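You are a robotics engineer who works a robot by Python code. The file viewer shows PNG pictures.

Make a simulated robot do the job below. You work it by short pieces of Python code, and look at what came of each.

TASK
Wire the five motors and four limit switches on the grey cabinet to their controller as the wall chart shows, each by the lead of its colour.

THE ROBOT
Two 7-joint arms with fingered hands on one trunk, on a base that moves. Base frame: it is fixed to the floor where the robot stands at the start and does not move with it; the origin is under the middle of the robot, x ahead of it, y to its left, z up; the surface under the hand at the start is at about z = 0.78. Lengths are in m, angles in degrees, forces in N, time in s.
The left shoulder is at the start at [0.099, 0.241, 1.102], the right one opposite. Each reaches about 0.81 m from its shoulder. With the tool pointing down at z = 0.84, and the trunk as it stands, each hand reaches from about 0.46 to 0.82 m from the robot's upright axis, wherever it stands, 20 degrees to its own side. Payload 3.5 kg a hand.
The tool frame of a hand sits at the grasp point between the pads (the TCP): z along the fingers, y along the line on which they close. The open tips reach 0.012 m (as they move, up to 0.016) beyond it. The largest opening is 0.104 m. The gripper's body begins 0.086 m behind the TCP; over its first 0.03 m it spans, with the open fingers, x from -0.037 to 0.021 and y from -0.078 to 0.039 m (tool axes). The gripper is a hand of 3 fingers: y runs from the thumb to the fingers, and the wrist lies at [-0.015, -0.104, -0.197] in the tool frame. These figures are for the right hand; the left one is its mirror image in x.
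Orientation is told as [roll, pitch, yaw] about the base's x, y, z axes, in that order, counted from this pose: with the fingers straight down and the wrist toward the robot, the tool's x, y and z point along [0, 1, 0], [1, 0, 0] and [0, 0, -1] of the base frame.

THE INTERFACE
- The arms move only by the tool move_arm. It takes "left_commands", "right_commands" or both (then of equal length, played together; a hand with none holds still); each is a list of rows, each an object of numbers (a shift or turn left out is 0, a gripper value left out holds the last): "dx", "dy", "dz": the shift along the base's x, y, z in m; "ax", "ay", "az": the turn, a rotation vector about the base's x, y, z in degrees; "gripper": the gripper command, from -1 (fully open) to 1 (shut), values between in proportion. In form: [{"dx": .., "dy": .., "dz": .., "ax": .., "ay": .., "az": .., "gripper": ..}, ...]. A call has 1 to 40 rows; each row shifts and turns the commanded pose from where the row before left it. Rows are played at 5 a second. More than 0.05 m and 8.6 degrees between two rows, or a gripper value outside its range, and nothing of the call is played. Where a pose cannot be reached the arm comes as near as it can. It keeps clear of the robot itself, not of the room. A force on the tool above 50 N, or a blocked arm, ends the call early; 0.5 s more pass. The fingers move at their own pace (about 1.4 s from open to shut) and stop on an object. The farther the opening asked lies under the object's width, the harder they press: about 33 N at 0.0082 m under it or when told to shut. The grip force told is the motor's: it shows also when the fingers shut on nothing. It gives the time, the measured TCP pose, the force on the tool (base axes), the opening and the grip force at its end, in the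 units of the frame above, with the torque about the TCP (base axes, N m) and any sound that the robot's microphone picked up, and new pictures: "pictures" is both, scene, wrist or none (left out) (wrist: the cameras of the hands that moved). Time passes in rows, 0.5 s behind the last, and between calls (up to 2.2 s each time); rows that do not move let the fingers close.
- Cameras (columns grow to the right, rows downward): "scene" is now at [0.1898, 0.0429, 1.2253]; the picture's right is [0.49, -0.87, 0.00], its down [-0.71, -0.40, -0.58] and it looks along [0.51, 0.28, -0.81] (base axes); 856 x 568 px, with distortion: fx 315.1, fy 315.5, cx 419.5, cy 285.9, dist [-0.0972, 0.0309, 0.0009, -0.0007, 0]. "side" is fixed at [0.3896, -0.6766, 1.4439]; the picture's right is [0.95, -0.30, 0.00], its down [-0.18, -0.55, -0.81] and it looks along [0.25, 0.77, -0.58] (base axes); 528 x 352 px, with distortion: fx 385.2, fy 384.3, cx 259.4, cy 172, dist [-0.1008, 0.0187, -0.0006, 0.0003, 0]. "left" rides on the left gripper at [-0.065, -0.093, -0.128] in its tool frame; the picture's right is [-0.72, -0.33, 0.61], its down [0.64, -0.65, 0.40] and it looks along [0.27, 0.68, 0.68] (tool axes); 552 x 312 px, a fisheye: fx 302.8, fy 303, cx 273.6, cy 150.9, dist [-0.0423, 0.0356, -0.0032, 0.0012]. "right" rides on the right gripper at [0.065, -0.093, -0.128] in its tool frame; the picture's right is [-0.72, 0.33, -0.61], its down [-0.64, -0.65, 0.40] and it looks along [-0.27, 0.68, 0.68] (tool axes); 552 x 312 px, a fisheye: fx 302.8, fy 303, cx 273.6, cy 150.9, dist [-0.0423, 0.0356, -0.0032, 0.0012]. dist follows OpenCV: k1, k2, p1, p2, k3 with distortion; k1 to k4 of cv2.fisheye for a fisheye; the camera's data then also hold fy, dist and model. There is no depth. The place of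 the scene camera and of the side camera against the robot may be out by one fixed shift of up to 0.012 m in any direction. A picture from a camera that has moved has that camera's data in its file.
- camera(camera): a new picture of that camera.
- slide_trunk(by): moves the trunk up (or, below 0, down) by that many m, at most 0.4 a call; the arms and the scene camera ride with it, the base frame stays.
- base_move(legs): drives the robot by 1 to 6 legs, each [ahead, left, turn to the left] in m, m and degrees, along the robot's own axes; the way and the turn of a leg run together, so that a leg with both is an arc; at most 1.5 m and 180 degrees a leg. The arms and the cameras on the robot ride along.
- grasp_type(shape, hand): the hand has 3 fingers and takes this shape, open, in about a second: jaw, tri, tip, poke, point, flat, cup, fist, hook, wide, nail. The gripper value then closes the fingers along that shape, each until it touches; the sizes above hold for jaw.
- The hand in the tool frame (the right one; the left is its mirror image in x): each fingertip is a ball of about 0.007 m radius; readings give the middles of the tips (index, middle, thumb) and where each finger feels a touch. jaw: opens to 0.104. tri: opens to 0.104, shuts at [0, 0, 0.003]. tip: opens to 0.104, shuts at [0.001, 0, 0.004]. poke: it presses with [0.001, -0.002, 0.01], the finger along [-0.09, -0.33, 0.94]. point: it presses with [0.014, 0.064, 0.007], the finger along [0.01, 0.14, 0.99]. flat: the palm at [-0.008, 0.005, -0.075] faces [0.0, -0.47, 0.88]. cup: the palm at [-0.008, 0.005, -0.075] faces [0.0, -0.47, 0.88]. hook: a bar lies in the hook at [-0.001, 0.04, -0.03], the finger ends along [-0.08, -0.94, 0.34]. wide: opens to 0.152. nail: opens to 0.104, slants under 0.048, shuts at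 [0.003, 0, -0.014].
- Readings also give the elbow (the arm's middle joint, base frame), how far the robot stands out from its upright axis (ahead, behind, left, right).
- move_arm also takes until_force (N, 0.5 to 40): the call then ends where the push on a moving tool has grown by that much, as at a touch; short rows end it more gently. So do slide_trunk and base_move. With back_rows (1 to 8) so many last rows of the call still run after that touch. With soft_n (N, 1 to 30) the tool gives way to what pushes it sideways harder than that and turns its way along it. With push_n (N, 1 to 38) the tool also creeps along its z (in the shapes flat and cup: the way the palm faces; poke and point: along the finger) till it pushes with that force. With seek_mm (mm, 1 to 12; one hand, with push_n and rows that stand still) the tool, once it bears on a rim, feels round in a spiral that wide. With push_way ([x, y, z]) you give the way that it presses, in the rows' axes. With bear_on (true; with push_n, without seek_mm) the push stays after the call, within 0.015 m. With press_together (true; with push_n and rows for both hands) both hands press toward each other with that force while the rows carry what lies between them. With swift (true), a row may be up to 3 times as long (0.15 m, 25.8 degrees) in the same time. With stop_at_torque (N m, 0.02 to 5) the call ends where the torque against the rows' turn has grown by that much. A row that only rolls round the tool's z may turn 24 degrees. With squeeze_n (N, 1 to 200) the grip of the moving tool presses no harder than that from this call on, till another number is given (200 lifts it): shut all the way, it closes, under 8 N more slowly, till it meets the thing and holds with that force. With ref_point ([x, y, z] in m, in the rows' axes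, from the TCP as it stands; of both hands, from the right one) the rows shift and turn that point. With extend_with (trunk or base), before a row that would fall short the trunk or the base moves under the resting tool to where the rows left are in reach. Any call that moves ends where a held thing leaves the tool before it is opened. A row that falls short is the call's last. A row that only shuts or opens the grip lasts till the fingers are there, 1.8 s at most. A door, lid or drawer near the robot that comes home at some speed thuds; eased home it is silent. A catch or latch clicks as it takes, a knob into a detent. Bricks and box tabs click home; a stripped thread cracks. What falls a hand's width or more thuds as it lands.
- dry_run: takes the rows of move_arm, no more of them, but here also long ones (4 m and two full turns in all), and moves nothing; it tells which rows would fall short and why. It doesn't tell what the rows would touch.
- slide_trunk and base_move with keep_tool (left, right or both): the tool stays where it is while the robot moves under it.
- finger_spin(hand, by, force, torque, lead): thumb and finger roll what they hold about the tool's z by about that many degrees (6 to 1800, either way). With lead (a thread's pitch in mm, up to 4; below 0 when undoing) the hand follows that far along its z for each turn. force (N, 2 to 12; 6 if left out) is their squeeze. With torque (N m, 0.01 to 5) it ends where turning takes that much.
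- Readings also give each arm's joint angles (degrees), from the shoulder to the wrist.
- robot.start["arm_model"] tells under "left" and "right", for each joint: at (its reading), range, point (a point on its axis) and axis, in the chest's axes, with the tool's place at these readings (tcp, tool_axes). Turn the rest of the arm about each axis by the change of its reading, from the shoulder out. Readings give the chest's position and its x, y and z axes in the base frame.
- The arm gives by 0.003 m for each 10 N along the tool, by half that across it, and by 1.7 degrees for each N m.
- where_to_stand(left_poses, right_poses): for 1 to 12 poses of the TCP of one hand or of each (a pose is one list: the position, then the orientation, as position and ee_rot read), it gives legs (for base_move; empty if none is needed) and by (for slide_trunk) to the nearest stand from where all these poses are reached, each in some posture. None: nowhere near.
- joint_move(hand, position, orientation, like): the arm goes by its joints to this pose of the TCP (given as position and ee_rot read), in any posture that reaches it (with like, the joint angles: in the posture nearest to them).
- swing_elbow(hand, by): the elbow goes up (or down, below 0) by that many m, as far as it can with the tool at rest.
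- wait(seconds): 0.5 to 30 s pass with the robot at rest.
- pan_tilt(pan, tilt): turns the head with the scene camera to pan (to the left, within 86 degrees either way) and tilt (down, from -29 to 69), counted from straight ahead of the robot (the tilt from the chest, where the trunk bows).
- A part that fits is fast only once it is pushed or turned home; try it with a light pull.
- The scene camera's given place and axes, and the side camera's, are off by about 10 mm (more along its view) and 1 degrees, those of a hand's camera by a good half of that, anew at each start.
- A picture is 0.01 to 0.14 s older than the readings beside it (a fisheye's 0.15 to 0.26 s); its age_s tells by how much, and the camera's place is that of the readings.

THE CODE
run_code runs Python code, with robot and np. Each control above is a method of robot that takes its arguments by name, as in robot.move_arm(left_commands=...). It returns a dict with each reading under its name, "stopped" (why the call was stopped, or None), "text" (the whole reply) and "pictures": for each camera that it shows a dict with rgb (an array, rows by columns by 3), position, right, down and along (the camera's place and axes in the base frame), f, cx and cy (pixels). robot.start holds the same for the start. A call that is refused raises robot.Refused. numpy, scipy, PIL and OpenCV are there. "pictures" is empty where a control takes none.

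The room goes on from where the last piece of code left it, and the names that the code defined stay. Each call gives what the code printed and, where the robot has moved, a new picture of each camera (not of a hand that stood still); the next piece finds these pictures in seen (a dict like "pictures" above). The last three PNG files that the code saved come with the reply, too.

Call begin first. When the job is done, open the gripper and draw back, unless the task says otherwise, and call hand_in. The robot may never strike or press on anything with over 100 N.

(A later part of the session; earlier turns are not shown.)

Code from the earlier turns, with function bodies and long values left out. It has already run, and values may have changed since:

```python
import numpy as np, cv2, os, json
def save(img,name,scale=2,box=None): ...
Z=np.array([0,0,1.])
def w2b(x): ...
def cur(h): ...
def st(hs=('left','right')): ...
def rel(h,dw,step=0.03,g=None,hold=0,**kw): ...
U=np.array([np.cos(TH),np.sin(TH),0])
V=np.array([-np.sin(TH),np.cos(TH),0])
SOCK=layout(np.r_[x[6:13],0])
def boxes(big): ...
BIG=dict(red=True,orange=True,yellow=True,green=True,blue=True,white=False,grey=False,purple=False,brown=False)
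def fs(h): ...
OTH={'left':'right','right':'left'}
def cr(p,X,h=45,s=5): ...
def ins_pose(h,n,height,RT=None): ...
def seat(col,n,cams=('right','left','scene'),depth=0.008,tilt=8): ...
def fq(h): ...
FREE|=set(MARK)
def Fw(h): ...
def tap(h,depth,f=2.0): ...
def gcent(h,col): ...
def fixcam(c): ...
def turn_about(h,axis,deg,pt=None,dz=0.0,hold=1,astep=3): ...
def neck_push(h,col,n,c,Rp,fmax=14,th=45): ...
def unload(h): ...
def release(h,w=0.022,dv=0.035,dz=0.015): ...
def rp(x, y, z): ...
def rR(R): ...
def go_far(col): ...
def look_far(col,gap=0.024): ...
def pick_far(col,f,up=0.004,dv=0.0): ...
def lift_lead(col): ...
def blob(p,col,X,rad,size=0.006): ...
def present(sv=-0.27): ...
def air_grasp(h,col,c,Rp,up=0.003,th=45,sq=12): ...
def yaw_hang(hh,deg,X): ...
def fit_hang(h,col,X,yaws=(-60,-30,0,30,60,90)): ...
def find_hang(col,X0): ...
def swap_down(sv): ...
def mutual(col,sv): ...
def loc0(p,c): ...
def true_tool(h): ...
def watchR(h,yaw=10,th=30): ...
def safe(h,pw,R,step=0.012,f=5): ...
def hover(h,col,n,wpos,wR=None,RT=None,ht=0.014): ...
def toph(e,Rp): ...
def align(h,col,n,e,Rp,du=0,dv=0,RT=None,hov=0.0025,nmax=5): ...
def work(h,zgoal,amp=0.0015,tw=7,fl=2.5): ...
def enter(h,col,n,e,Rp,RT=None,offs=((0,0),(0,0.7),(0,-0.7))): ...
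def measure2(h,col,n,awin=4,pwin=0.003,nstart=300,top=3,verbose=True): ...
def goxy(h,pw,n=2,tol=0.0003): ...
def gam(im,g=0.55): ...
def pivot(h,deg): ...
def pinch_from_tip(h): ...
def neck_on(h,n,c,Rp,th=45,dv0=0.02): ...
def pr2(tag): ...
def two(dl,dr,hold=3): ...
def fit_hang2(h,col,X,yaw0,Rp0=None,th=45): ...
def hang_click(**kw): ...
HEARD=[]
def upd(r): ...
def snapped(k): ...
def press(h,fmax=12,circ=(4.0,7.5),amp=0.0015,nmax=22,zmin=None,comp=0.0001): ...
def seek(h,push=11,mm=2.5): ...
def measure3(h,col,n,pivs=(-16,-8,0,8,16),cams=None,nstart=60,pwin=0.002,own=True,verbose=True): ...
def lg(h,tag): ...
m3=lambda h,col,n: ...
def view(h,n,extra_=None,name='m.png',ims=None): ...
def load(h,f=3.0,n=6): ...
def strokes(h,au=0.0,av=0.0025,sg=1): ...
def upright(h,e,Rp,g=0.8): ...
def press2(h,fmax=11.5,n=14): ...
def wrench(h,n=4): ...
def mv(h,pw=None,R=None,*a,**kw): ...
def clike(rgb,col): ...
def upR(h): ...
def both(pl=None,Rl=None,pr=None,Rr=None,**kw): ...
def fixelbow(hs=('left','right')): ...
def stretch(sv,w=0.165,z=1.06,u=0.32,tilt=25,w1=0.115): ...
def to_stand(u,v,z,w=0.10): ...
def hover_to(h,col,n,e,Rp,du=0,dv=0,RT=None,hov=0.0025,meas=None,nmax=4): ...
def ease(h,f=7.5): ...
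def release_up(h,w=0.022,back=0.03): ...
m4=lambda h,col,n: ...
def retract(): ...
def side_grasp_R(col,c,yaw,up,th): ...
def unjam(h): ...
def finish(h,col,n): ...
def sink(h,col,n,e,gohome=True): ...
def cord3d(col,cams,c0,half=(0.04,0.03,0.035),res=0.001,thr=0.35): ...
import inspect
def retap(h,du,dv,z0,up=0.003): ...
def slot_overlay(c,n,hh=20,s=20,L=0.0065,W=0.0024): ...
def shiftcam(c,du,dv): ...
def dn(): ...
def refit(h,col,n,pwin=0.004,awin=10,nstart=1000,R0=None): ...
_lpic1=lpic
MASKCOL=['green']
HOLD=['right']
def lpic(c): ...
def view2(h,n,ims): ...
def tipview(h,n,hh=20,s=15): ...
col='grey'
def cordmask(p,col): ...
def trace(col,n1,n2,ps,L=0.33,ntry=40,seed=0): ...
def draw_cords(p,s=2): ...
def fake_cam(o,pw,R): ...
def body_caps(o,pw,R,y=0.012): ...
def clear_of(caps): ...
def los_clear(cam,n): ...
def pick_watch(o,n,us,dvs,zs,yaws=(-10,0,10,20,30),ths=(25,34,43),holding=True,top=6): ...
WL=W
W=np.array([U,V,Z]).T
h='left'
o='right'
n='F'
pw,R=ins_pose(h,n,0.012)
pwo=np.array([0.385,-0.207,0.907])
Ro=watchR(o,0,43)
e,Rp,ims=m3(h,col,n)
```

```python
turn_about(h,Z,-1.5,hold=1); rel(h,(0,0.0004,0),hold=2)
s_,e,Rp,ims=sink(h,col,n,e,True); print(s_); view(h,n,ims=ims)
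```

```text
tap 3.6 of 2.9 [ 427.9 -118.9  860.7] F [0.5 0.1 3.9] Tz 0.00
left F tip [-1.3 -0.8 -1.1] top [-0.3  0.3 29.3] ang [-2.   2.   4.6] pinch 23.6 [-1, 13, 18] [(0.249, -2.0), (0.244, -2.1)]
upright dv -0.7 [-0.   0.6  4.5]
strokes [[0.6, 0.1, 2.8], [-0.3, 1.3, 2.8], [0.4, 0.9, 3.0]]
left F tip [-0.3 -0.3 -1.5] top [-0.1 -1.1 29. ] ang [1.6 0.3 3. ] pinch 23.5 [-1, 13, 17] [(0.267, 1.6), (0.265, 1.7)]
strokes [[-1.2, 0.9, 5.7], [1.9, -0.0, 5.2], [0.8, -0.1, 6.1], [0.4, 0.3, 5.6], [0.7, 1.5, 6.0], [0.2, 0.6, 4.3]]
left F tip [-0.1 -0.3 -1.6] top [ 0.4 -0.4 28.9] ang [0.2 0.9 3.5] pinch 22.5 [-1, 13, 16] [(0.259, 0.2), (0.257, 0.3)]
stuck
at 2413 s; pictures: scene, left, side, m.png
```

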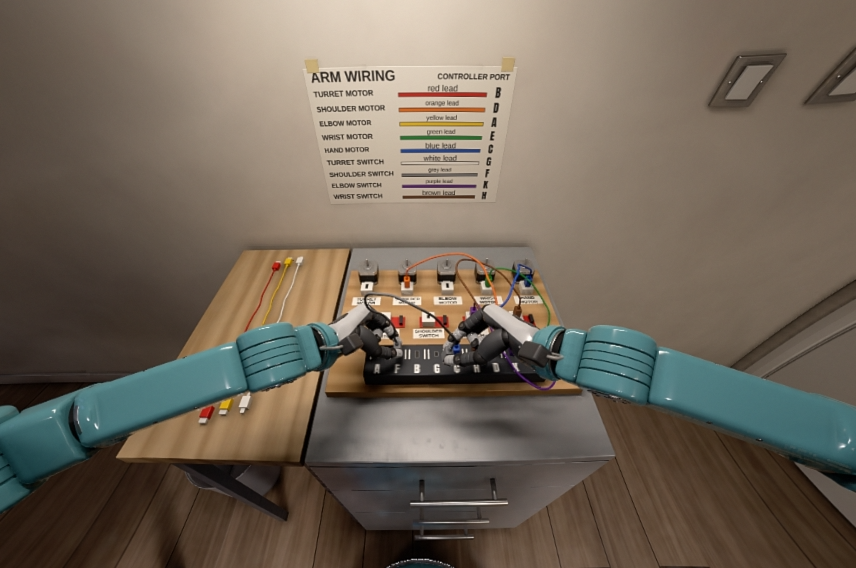

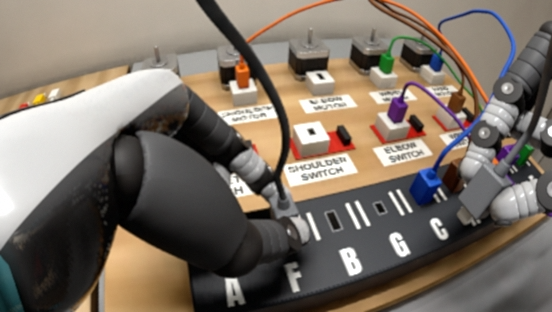

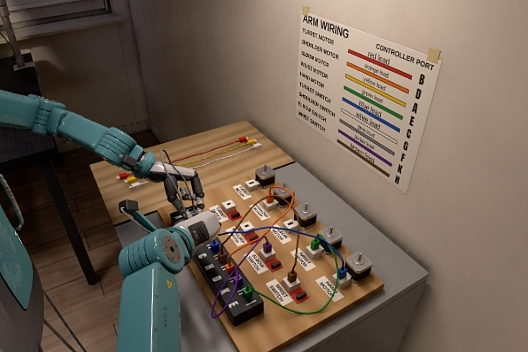

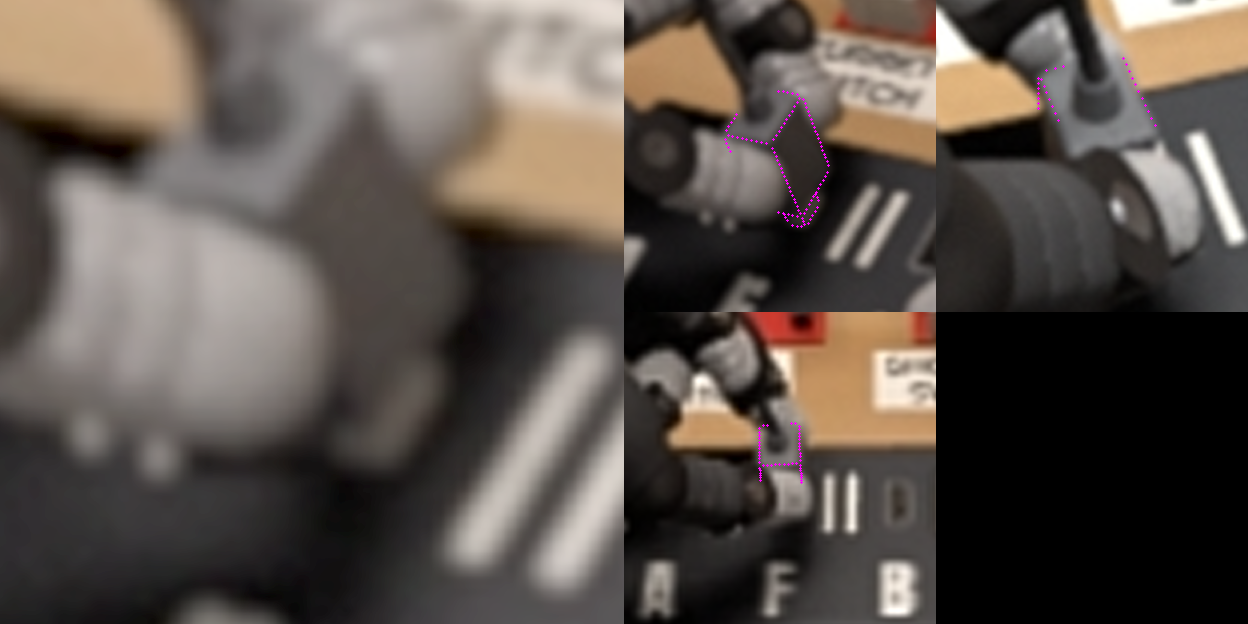

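```python
print(boxes(False),boxes(True))
TD={True:(0.0060,0.0021),False:(0.0040,0.0016)}
def tipview(h,n,hh=16,s=18):
    o=OTH[h]; b_=boxes(BIG[col])[1]; L,W_=(0.0062,0.0023) if BIG[col] else (0.0042,0.0017)
    a=gam(slot_overlay(o,n,hh=hh,s=s,L=L,W=W_),0.8); b=gam(cr(lpic(o)[1],w2b(SOCK[n]),hh,s),0.6); return np.hstack([a,b])
a=tipview(h,n); z0=cur(h)[0][2]
retap(h,1.0,1.6,z0,up=0.004); save(np.vstack([a,tipview(h,n)]),'m.png',1); e,Rp,ims=m3(h,col,n)
```

```text
[(array([0., 0., 0.]), array([0.011 , 0.007 , 0.0057])), (array([0.0152, 0.    , 0.    ]), array([0.0043, 0.0035, 0.0022]))] [(array([0., 0., 0.]), array([0.011 , 0.007 , 0.0057])), (array([0.0152, 0.    , 0.    ]), array([0.0043, 0.006 , 0.0022]))]
at [ 429.3 -118.8] down 0.4 [0.2 0.4 4. ]
left F tip [-0.6  0.8 -2.4] top [ 1.1  0.1 28.1] ang [1.4 3.1 3.6] pinch 23.9 [-1, 16, 17] [(0.289, 1.4), (0.288, 2.0)]
at 2419 s; pictures: scene, side, m.png
```

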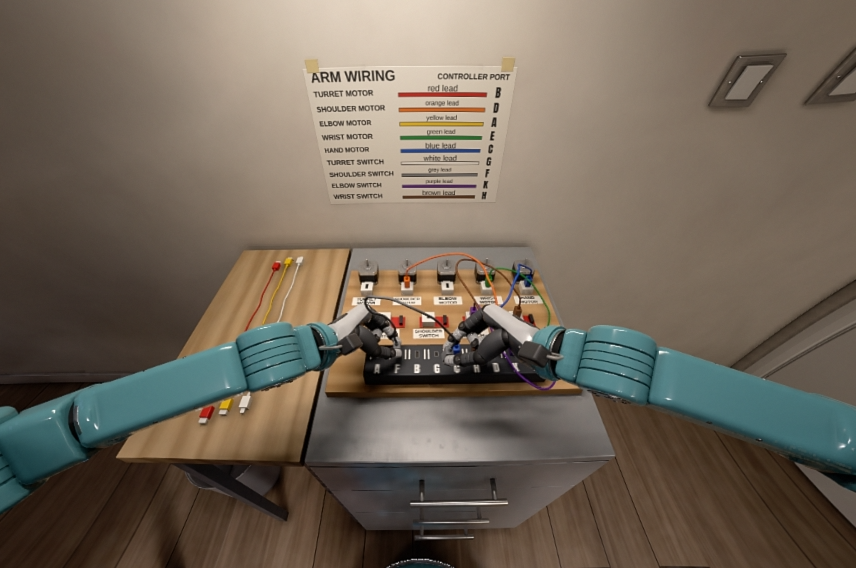

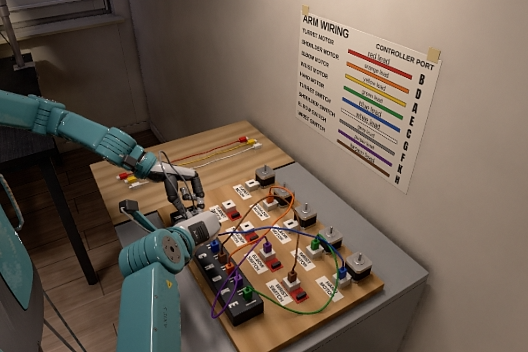

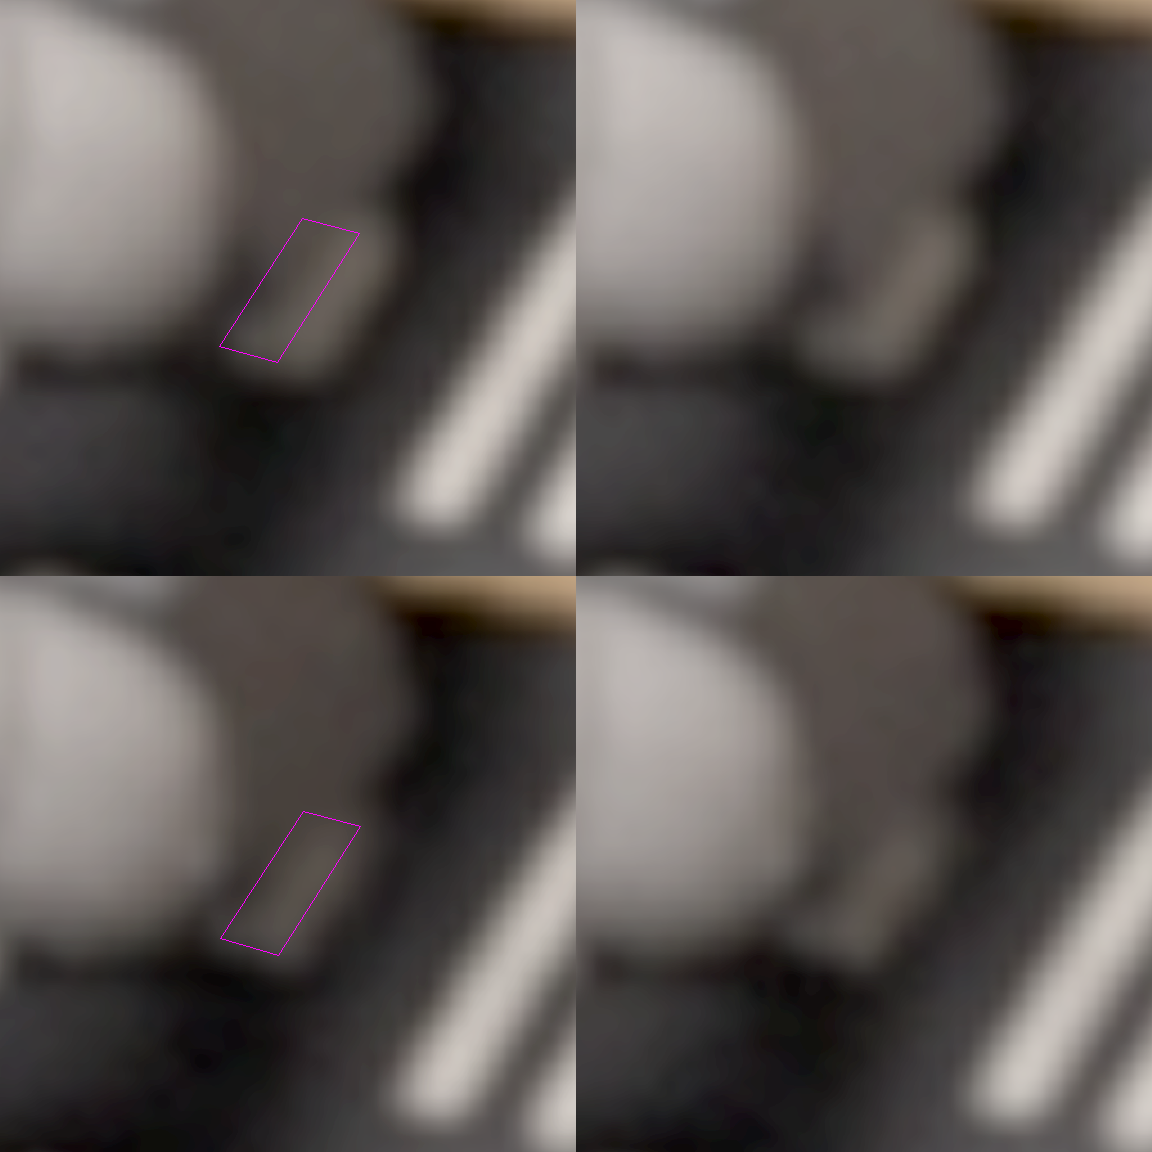

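```python
def wiggle(h,f=4.5,az=3,av=2.5,s=0.0025):
    load(h,f,3)
    for a_ in (-av,2*av,-av): turn_about(h,V,a_,hold=2)
    L=[Fw(h).round(1).tolist()]; load(h,f,3)
    if az:
        for a_ in (-az,2*az,-az): turn_about(h,Z,a_,hold=2)
        L.append(Fw(h).round(1).tolist()); load(h,f,3)
    strokes(h,0,s,1); load(h,f,3); print(L); lg(h,'wiggle')
wiggle(h,3.5,az=0)
e,Rp,ims=m3(h,col,n); save(tipview(h,n),'a.png',0.8); view(h,n,ims=ims)
```

```text
strokes [[0.9, -0.3, 2.9], [0.9, 1.1, 3.2], [0.7, 0.6, 3.3]]
[[0.4, 1.1, 3.9]]
wiggle [ 428.6 -118.   859.1] F [ 1.1 -0.2  4.7] Tz 0.02
left F tip [-0.4  1.3 -3.1] top [ 1.2  1.  27.4] ang [0.7 2.9 3.7] pinch 23.0 [-1, 16, 17] [(0.279, 0.7), (0.273, 0.2)]
at 2426 s; pictures: scene, side, a.png, m.png
```

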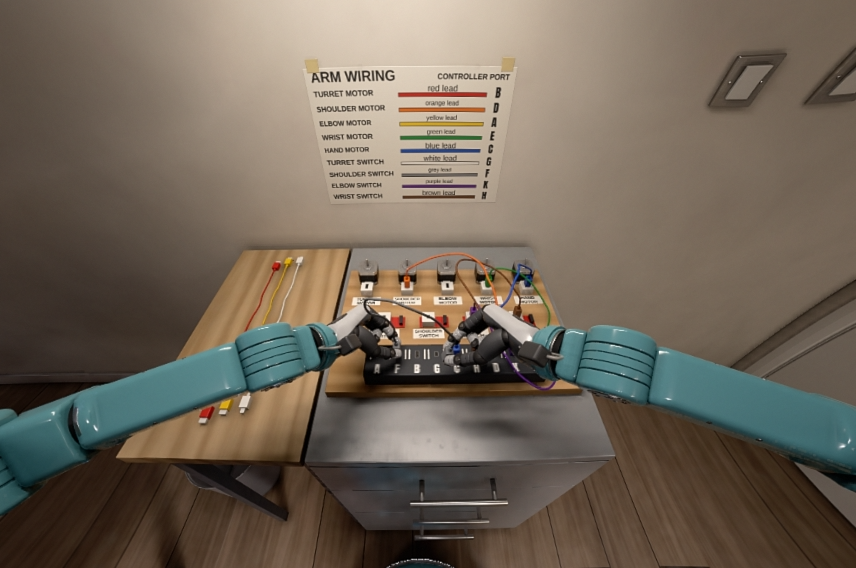

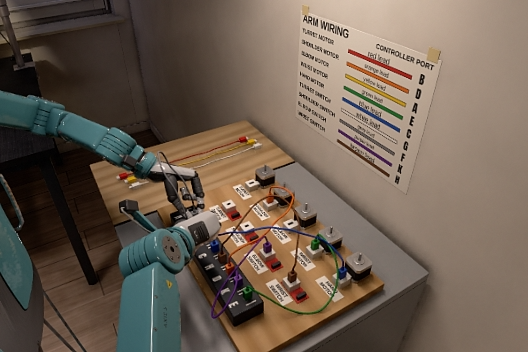

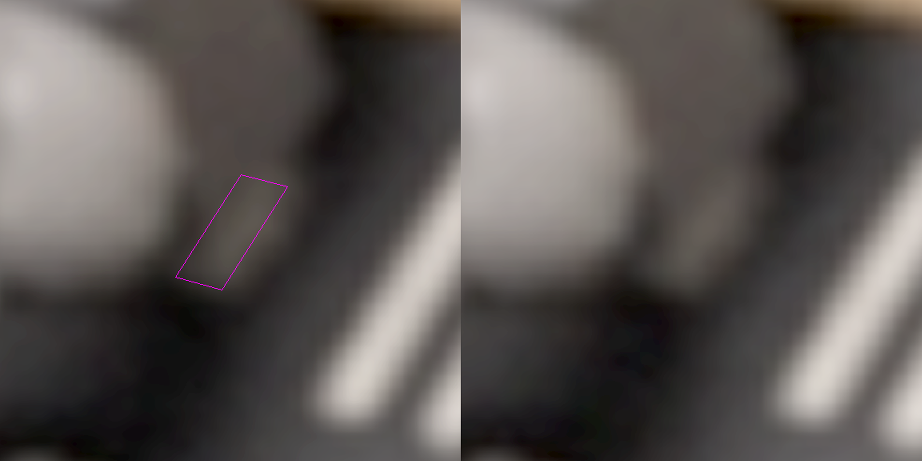

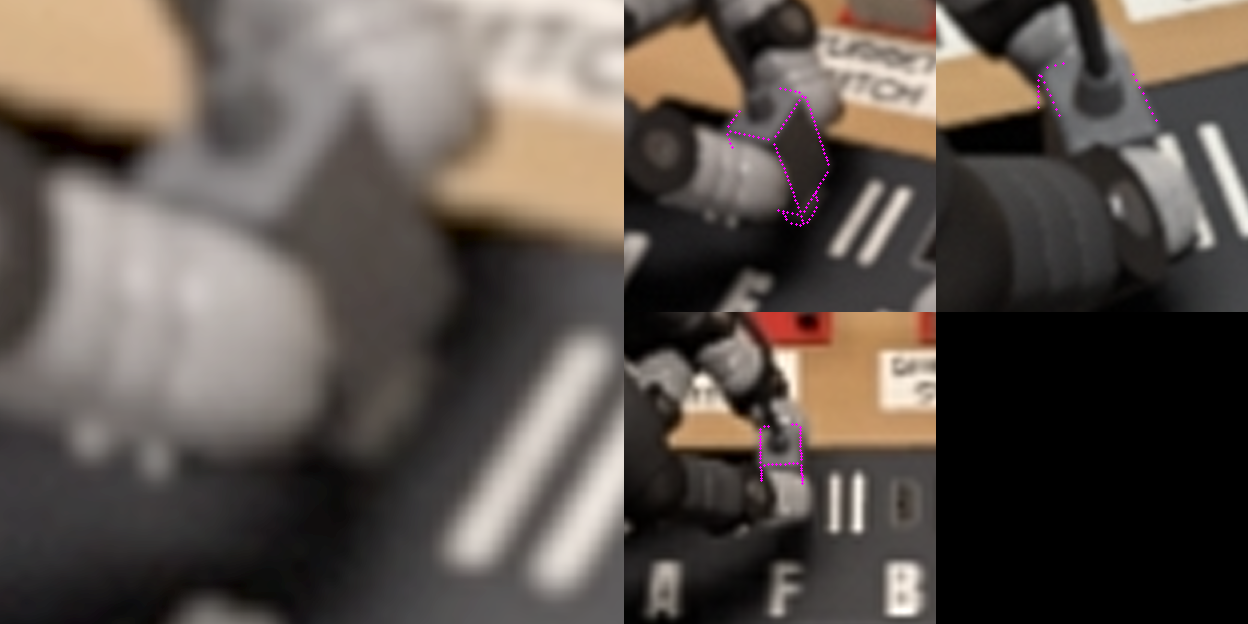

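```python
k=len(HEARD); turn_about(h,Z,-2,hold=2)
wiggle(h,5.5,az=4); e,Rp,ims=m4(h,col,n)
sn=snapped(k) or press2(h,fmax=12); print(sn); e,Rp,ims=m4(h,col,n); view(h,n,ims=ims); fs(h)
```

```text
strokes [[1.5, -0.2, 6.4], [-0.0, 1.7, 5.9], [1.3, 0.3, 4.4]]
[[2.2, 0.0, 4.5], [0.8, -0.3, 4.5]]
wiggle [ 429.9 -120.5  855.7] F [0.8 0.5 6. ] Tz -0.01
left F tip [-0.2  0.1 -5.1] top [ 1.  -1.2 25.3] ang [2.6 2.1 1.4] pinch 22.9 [-1, 13, 19] [(0.318, 2.6), (0.317, 2.5)]
  >> heard: snap
press [(0.1, 7.2), (-0.1, 8.7), (0.4, 10.5), (2.9, 7.8)] [-0.1 -0.   8.3]
True
left F tip [-0.2  0.1 -8.4] top [ 2.4 -0.7 21.9] ang [1.7 4.8 3. ] pinch 21.7 [-1, 15, 16] [(0.277, 1.7), (0.267, 1.9)]
left p [ 0.4295 -0.119   0.8523] F [-0.1 -0.   8.3] gap 0.0096 grip 11.4 tips [-0.0023, 0.0107, 0.0046] [-0.0024, -0.0143, 0.0036] touch [[-0.0015, 0.0046, 0.0037], None, [-0.0008, -0.0097, 0.0034]]
at 2444 s; pictures: scene, left, side, m.png
```

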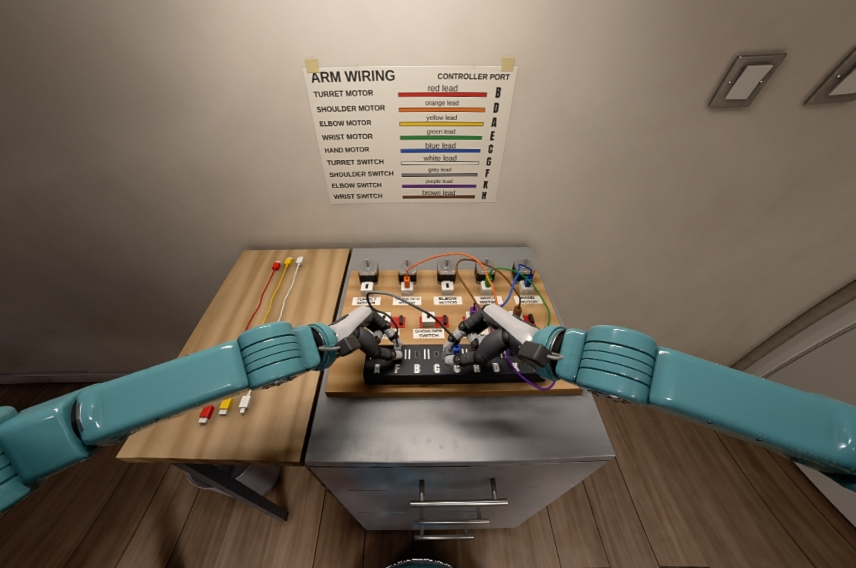

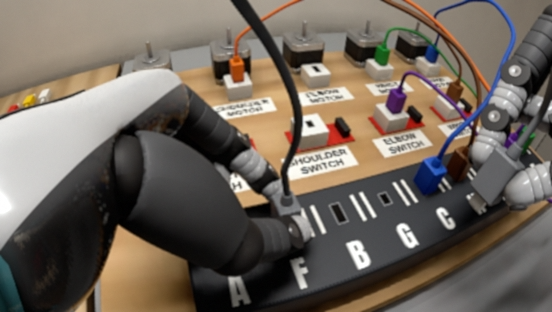

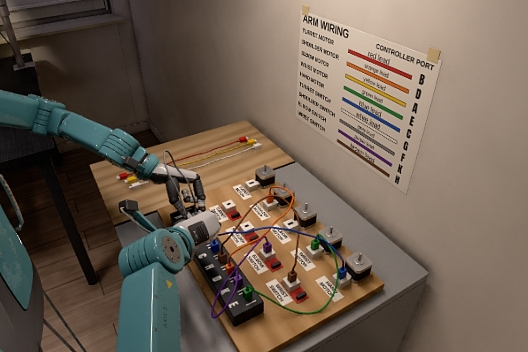

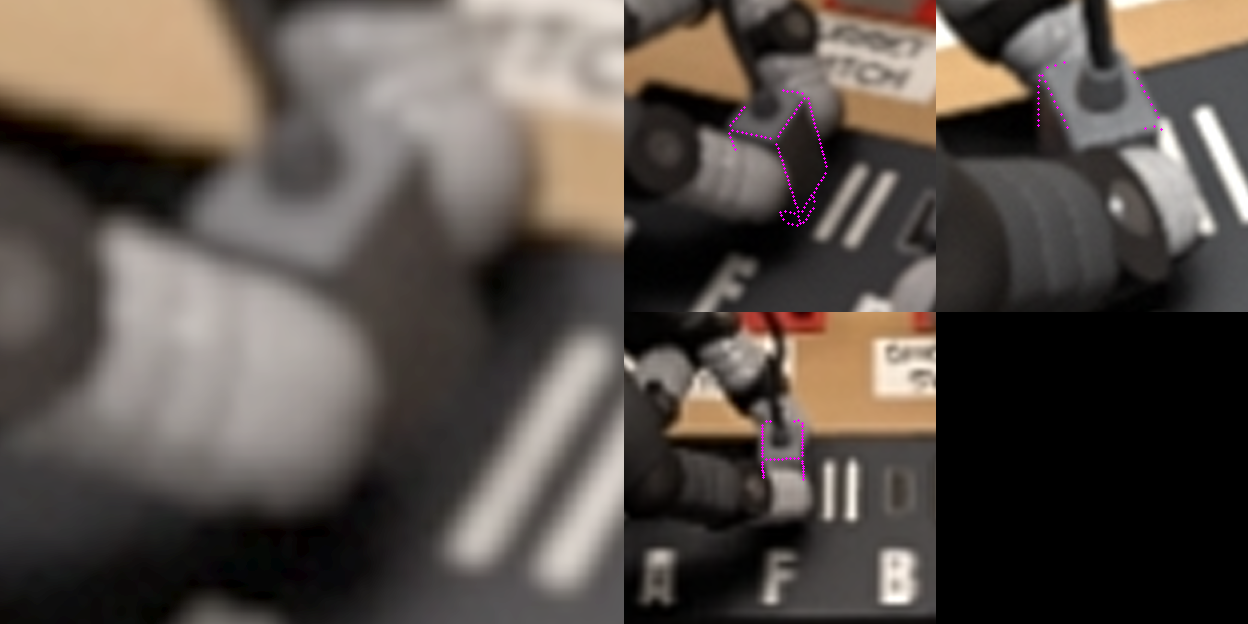

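```python
release_up(h); FREE.discard('F'); HOLD[:]=[]
c,Rp,ims=seat(col,'F'); save(np.hstack(ims),'m.png',1); st()
```

```text
grey F top mm [ 0.6  0.8 21. ] ang [-2.8  0.6 -3.9] score [0.256, 0.255, 0.255]
left w [ 0.3997 -0.0608  0.9209] rot [-41.5, 0.7, 15.0] F [ 0.3  0.5 -1. ] gap 0.0235 grip 0.1 q [55, 57, -66, 130, 34, -48, 94] elb [0.16 0.33 1.06]
right w [ 0.3832 -0.2078  0.9081] rot [47.0, -0.1, 13.4] F [0.2 0.3 0.3] gap 0.0059 grip 11.8 q [48, 51, -65, 129, 27, -44, 97] elb [ 0.16 -0.61  1.02]
stand [-0.0609 -0.1527 -0.0276  1.1804] t 2453.9
at 2454 s; pictures: scene, left, side, m.png
```

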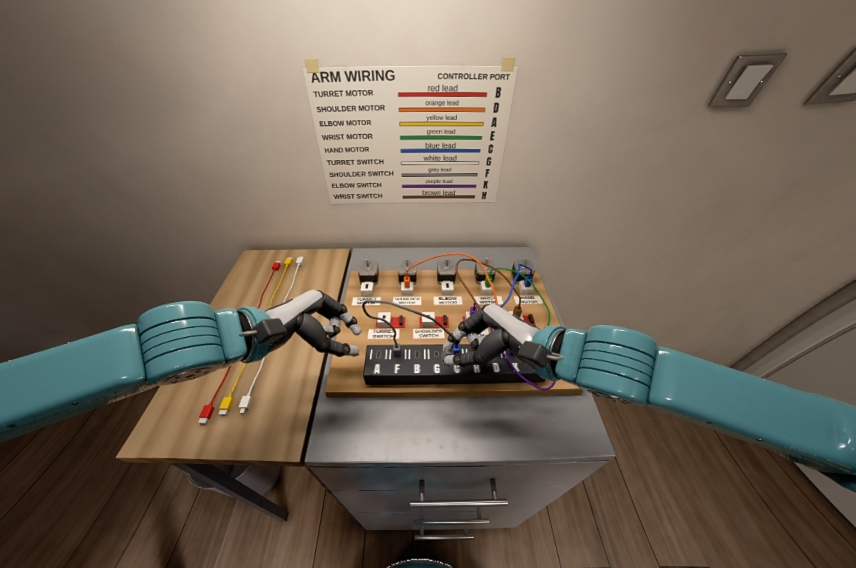

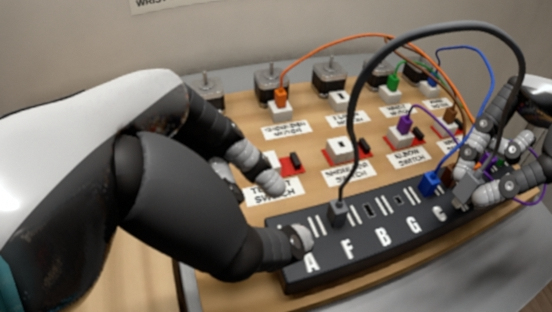

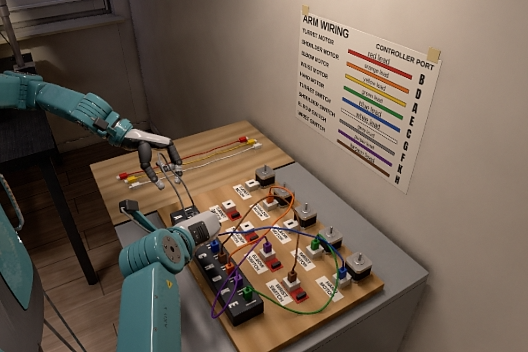

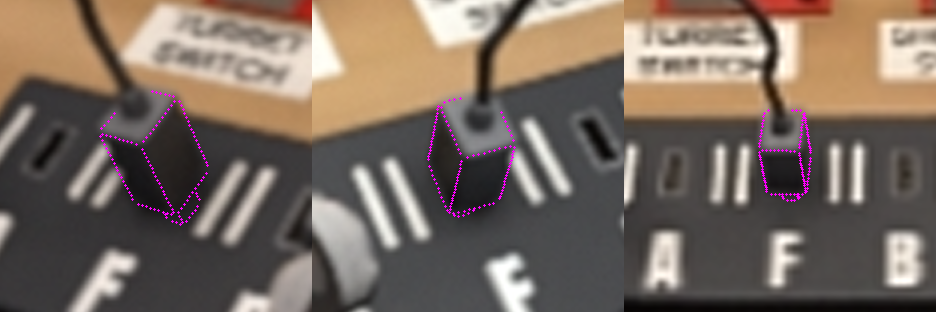

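```python
h='right'; o='left'; n='ss'
pw,R=ins_pose(h,n,0.012); print(pw)
rel('left',(0,0.03,0.02),step=0.012)
print(safe(h,(0.39,-0.20,0.985),R,f=3),safe(h,(pw[0]-0.01,-0.15,0.985),R,f=3),safe(h,(pw[0],-0.15,0.90),R,f=3),safe(h,pw+[0,0,0.008],R,f=3))
WL=pick_watch(o,n,(-0.02,0.0,0.02,0.04),(0.08,0.095,0.11),(0.885,0.90,0.915),holding=False)
```

```text
[ 0.5266 -0.1811  0.8582]
True True True True
(245, [0.547, -0.098, 0.885], 0, 34, [358.0, 268.0], np.float64(0.242), 49, 35, {'blue': 152, 'orange': 64, 'brown': 125}, {'blue': 110, 'orange': 99, 'brown': 103})
(246, [0.527, -0.098, 0.885], -10, 34, [353.0, 262.0], np.float64(0.243), 49, 31, {'blue': 137, 'orange': 81, 'brown': 125}, {'blue': 105, 'orange': 101, 'brown': 102})
(246, [0.567, -0.098, 0.885], 10, 34, [366.0, 272.0], np.float64(0.244), 49, 44, {'blue': 169, 'orange': 48, 'brown': 126}, {'blue': 113, 'orange': 96, 'brown': 104})
(248, [0.527, -0.098, 0.885], -10, 25, [336.0, 272.0], np.float64(0.246), 44, 21, {'blue': 138, 'orange': 81, 'brown': 125}, {'blue': 107, 'orange': 101, 'brown': 106})
(248, [0.527, -0.098, 0.885], 0, 34, [347.0, 247.0], np.float64(0.248), 47, 23, {'blue': 142, 'orange': 80, 'brown': 125}, {'blue': 108, 'orange': 100, 'brown': 104})
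(248, [0.547, -0.098, 0.885], 10, 34, [352.0, 252.0], np.float64(0.248), 48, 25, {'blue': 156, 'orange': 63, 'brown': 123}, {'blue': 112, 'orange': 98, 'brown': 104})
at 2471 s; pictures: scene, right, left, side
```

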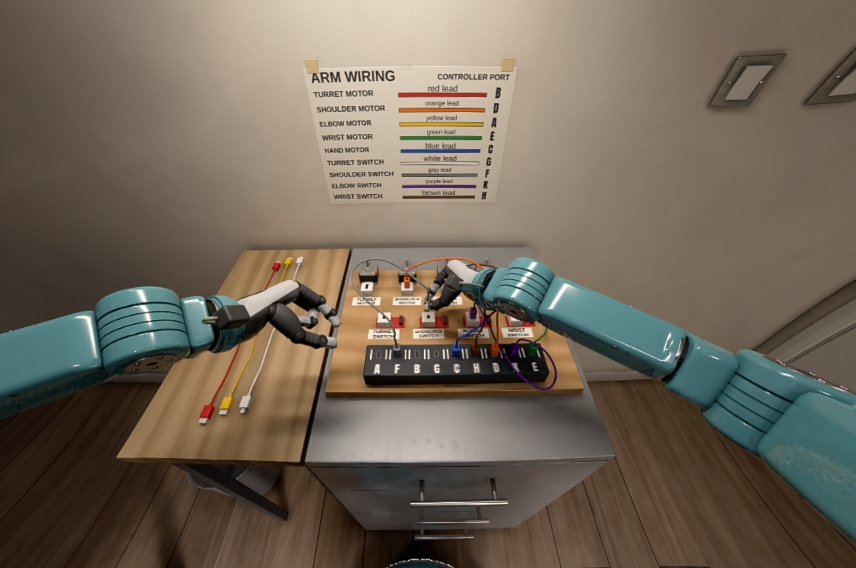

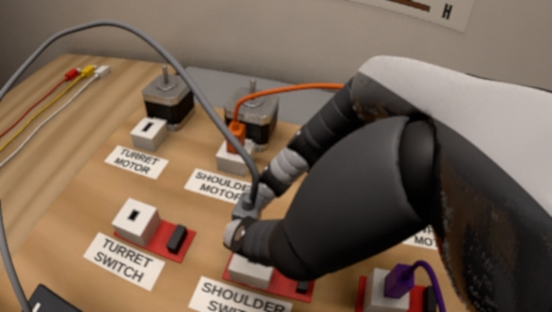

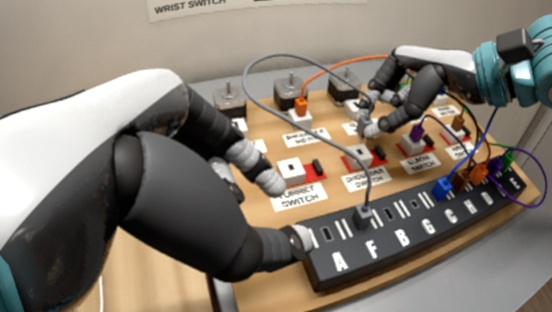

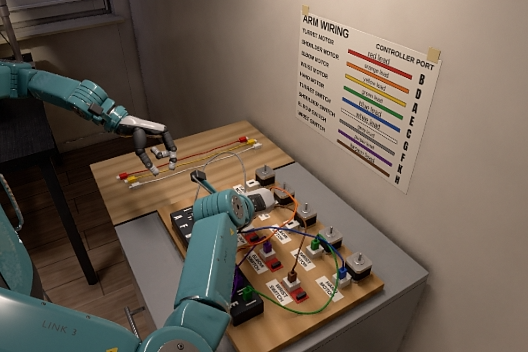

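```python
Ro=watchR(o,0,34)
print(safe(o,(0.50,-0.0,0.92),Ro,f=3),safe(o,(0.535,-0.03,0.89),Ro,f=3),safe(o,(0.535,-0.082,0.888),Ro,f=3),safe(h,pw,R,f=3))
upd(robot.wait(seconds=0.6)); fixcam(o)
e,Rp,ims=measure3(h,col,n,pivs=(-8,0,8),pwin=0.003,nstart=150); view(h,n,ims=ims); save(tipview(h,n),'a.png',0.7)
```

```text
True True True True
fix left 5 [-0.4  0.1  0.4]
right ss tip [-2.8  0.5 11.3] top [-2.8 -0.1 41.8] ang [ 1.2  0.1 -0.8] pinch 22.2 [-1, 5, 27] [(0.141, 1.2), (0.141, 1.2), (0.14, 1.3)]
at 2483 s; pictures: scene, right, left, side, m.png, a.png
```

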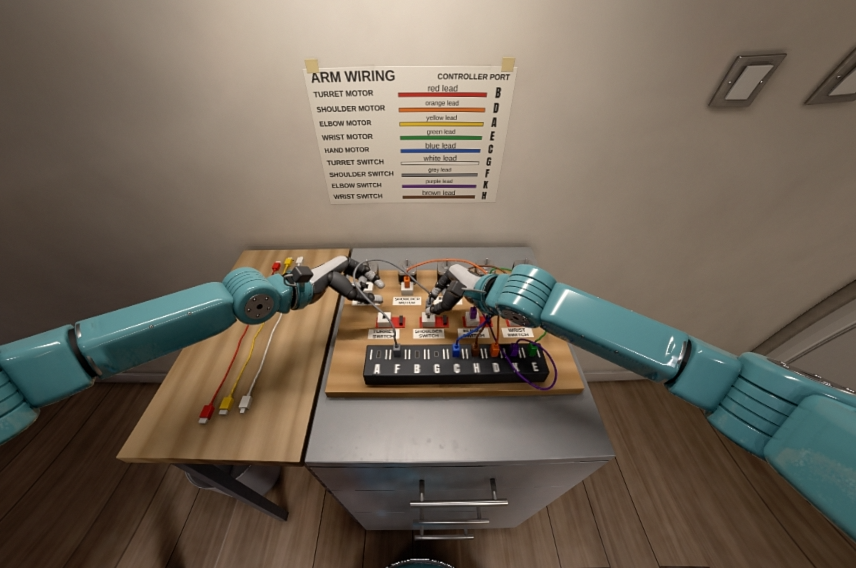

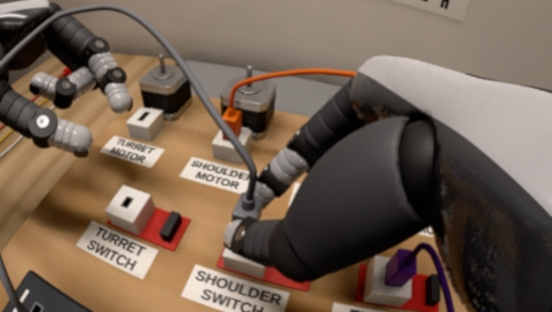

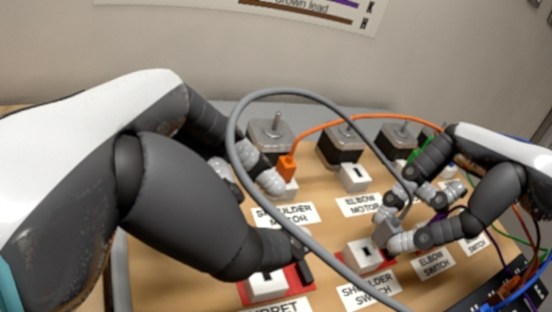

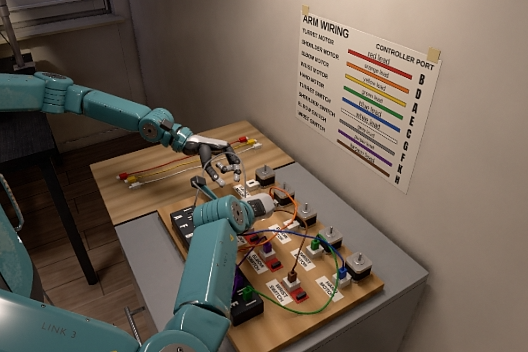

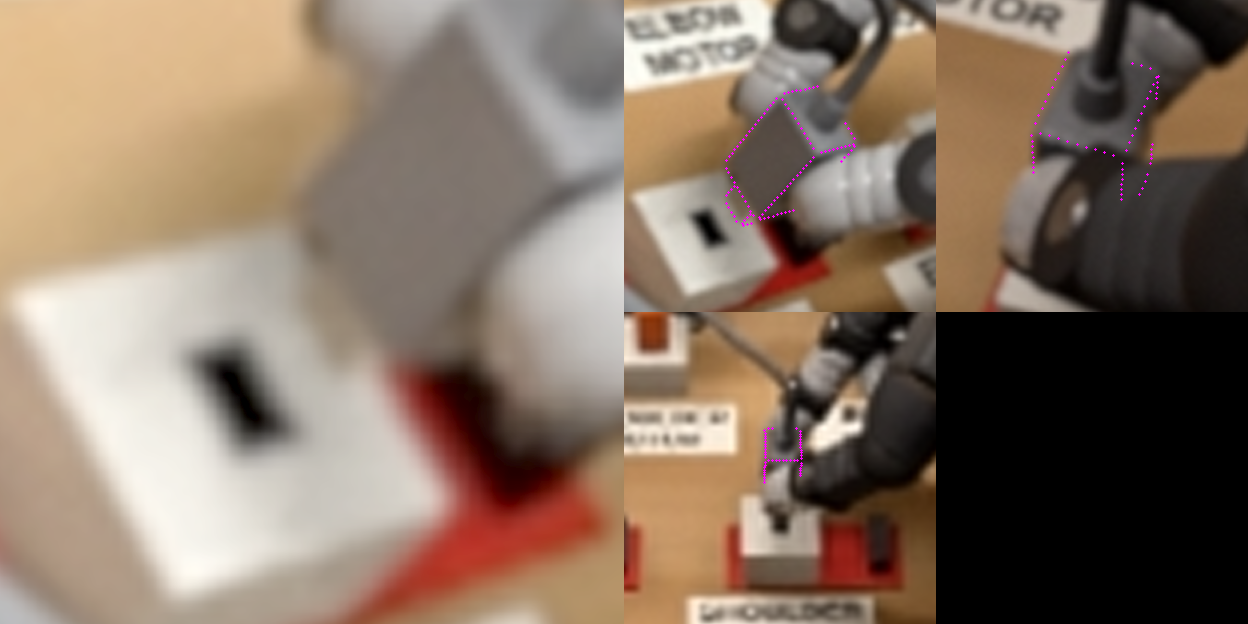

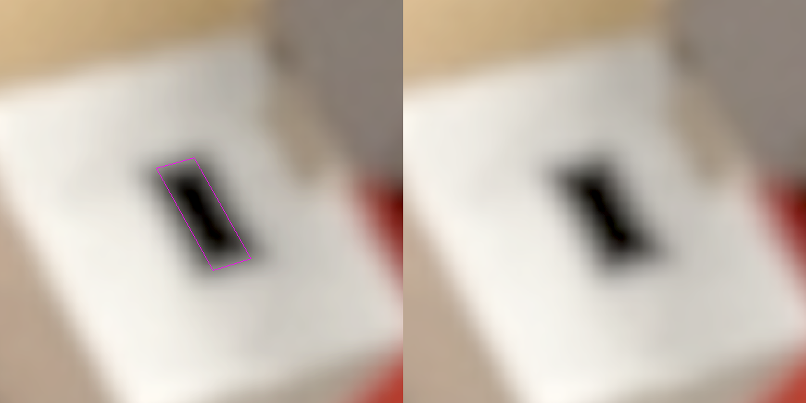

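```python
MASKY={'left':218,'right':219}
def lpic(c):
    p,q,k=_lpic1(c); m=np.zeros(p['rgb'].shape[:2],np.uint8)
    for cc in MASKCOL: m|=(clike(p['rgb'],cc)>0.35).astype(np.uint8)
    if MASKCOL: m=cv2.dilate(m,np.ones((5,5) if c!='scene' else (3,3),np.uint8))
    if c in HOLD:
        y=MASKY[c]; poly=np.array([(222,y+11),(229,y+3),(238,y),(300,y),(300,270),(222,270)])
        if c=='left': poly[:,0]=547-poly[:,0]
        cv2.fillPoly(m,[poly],1)
    p['mask']=m; q['mask']=m; return p,q,k
HOLD[:]=['right']; e,Rp,ims=m3(h,col,n)
e,Rp=hover_to(h,col,n,e,Rp); e,Rp,ims=m3(h,col,n); view(h,n,ims=ims); save(tipview(h,n),'a.png',0.7)
```

```text
right ss tip [-2.8  0.1 11.2] top [-2.7 -0.2 41.7] ang [ 0.5  0.3 -0.5] pinch 22.3 [-1, 5, 26] [(0.171, 0.5), (0.169, 0.5)]
right ss tip [-0.8  0.5  3.4] top [-0.8  0.3 33.9] ang [0.4 0.  0.5] pinch 23.1 [-1, 5, 27] [(0.193, 0.4), (0.187, 3.7)]
right ss tip [-0.7  0.   2.3] top [-0.6  0.3 32.8] ang [-0.5  0.1  1.2] pinch 22.2 [-1, 5, 27] [(0.166, -0.5), (0.163, -0.3)]
right ss tip [-0.7  0.1  2.4] top [-0.7  0.3 32.9] ang [-0.3 -0.   1.4] pinch 22.1 [-1, 5, 28] [(0.169, -0.3), (0.169, -0.2)]
at 2485 s; pictures: scene, right, side, m.png, a.png
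```

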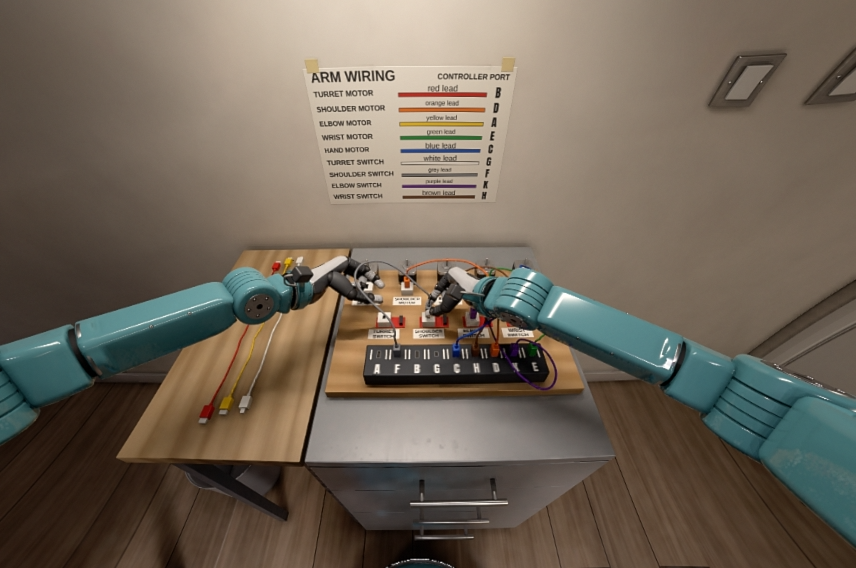

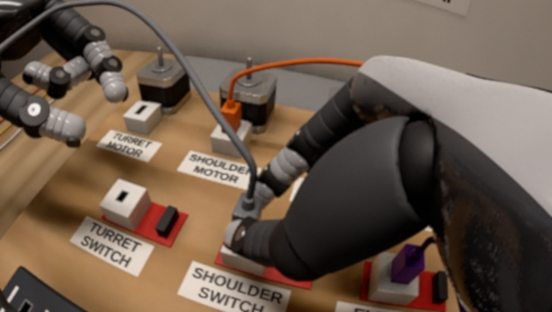

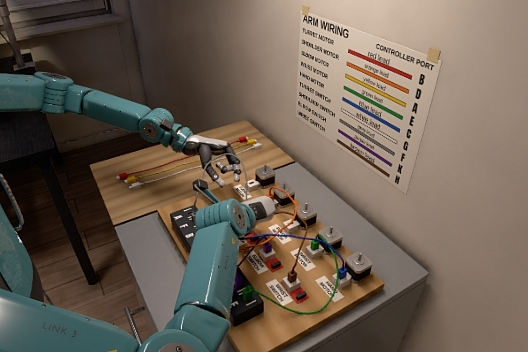

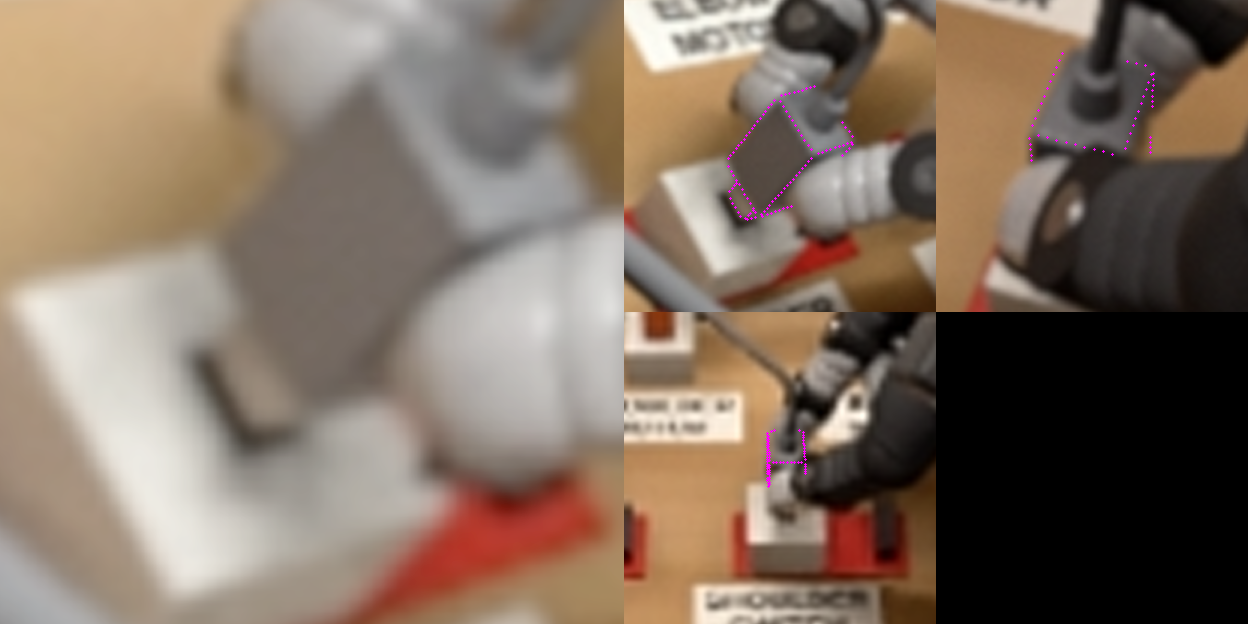

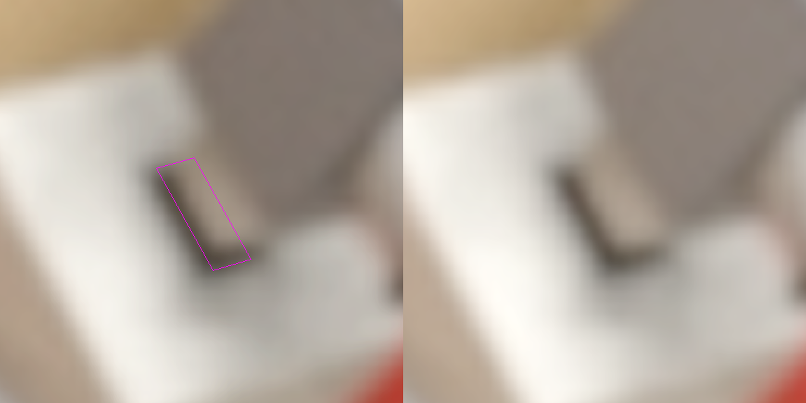

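```python
rel(h,(0.0004,0,0),hold=2)
d,s_=tap(h,0.010,2.5); load(h,2.8); lg(h,'tap %.1f'%(d*1e3)); e,Rp,ims=m3(h,col,n); view(h,n,ims=ims); save(tipview(h,n),'a.png',0.7)
```

```text
tap 4.2 [ 529.1 -183.3  844.1] F [-0.2 -0.6  3.8] Tz -0.02
right ss tip [-0.7  0.2 -1.5] top [ 0.4 -0.6 29. ] ang [1.6 1.9 2.4] pinch 22.5 [-1, 5, 25] [(0.196, 1.6), (0.195, 1.7)]
at 2490 s; pictures: scene, right, side, m.png, a.png
```

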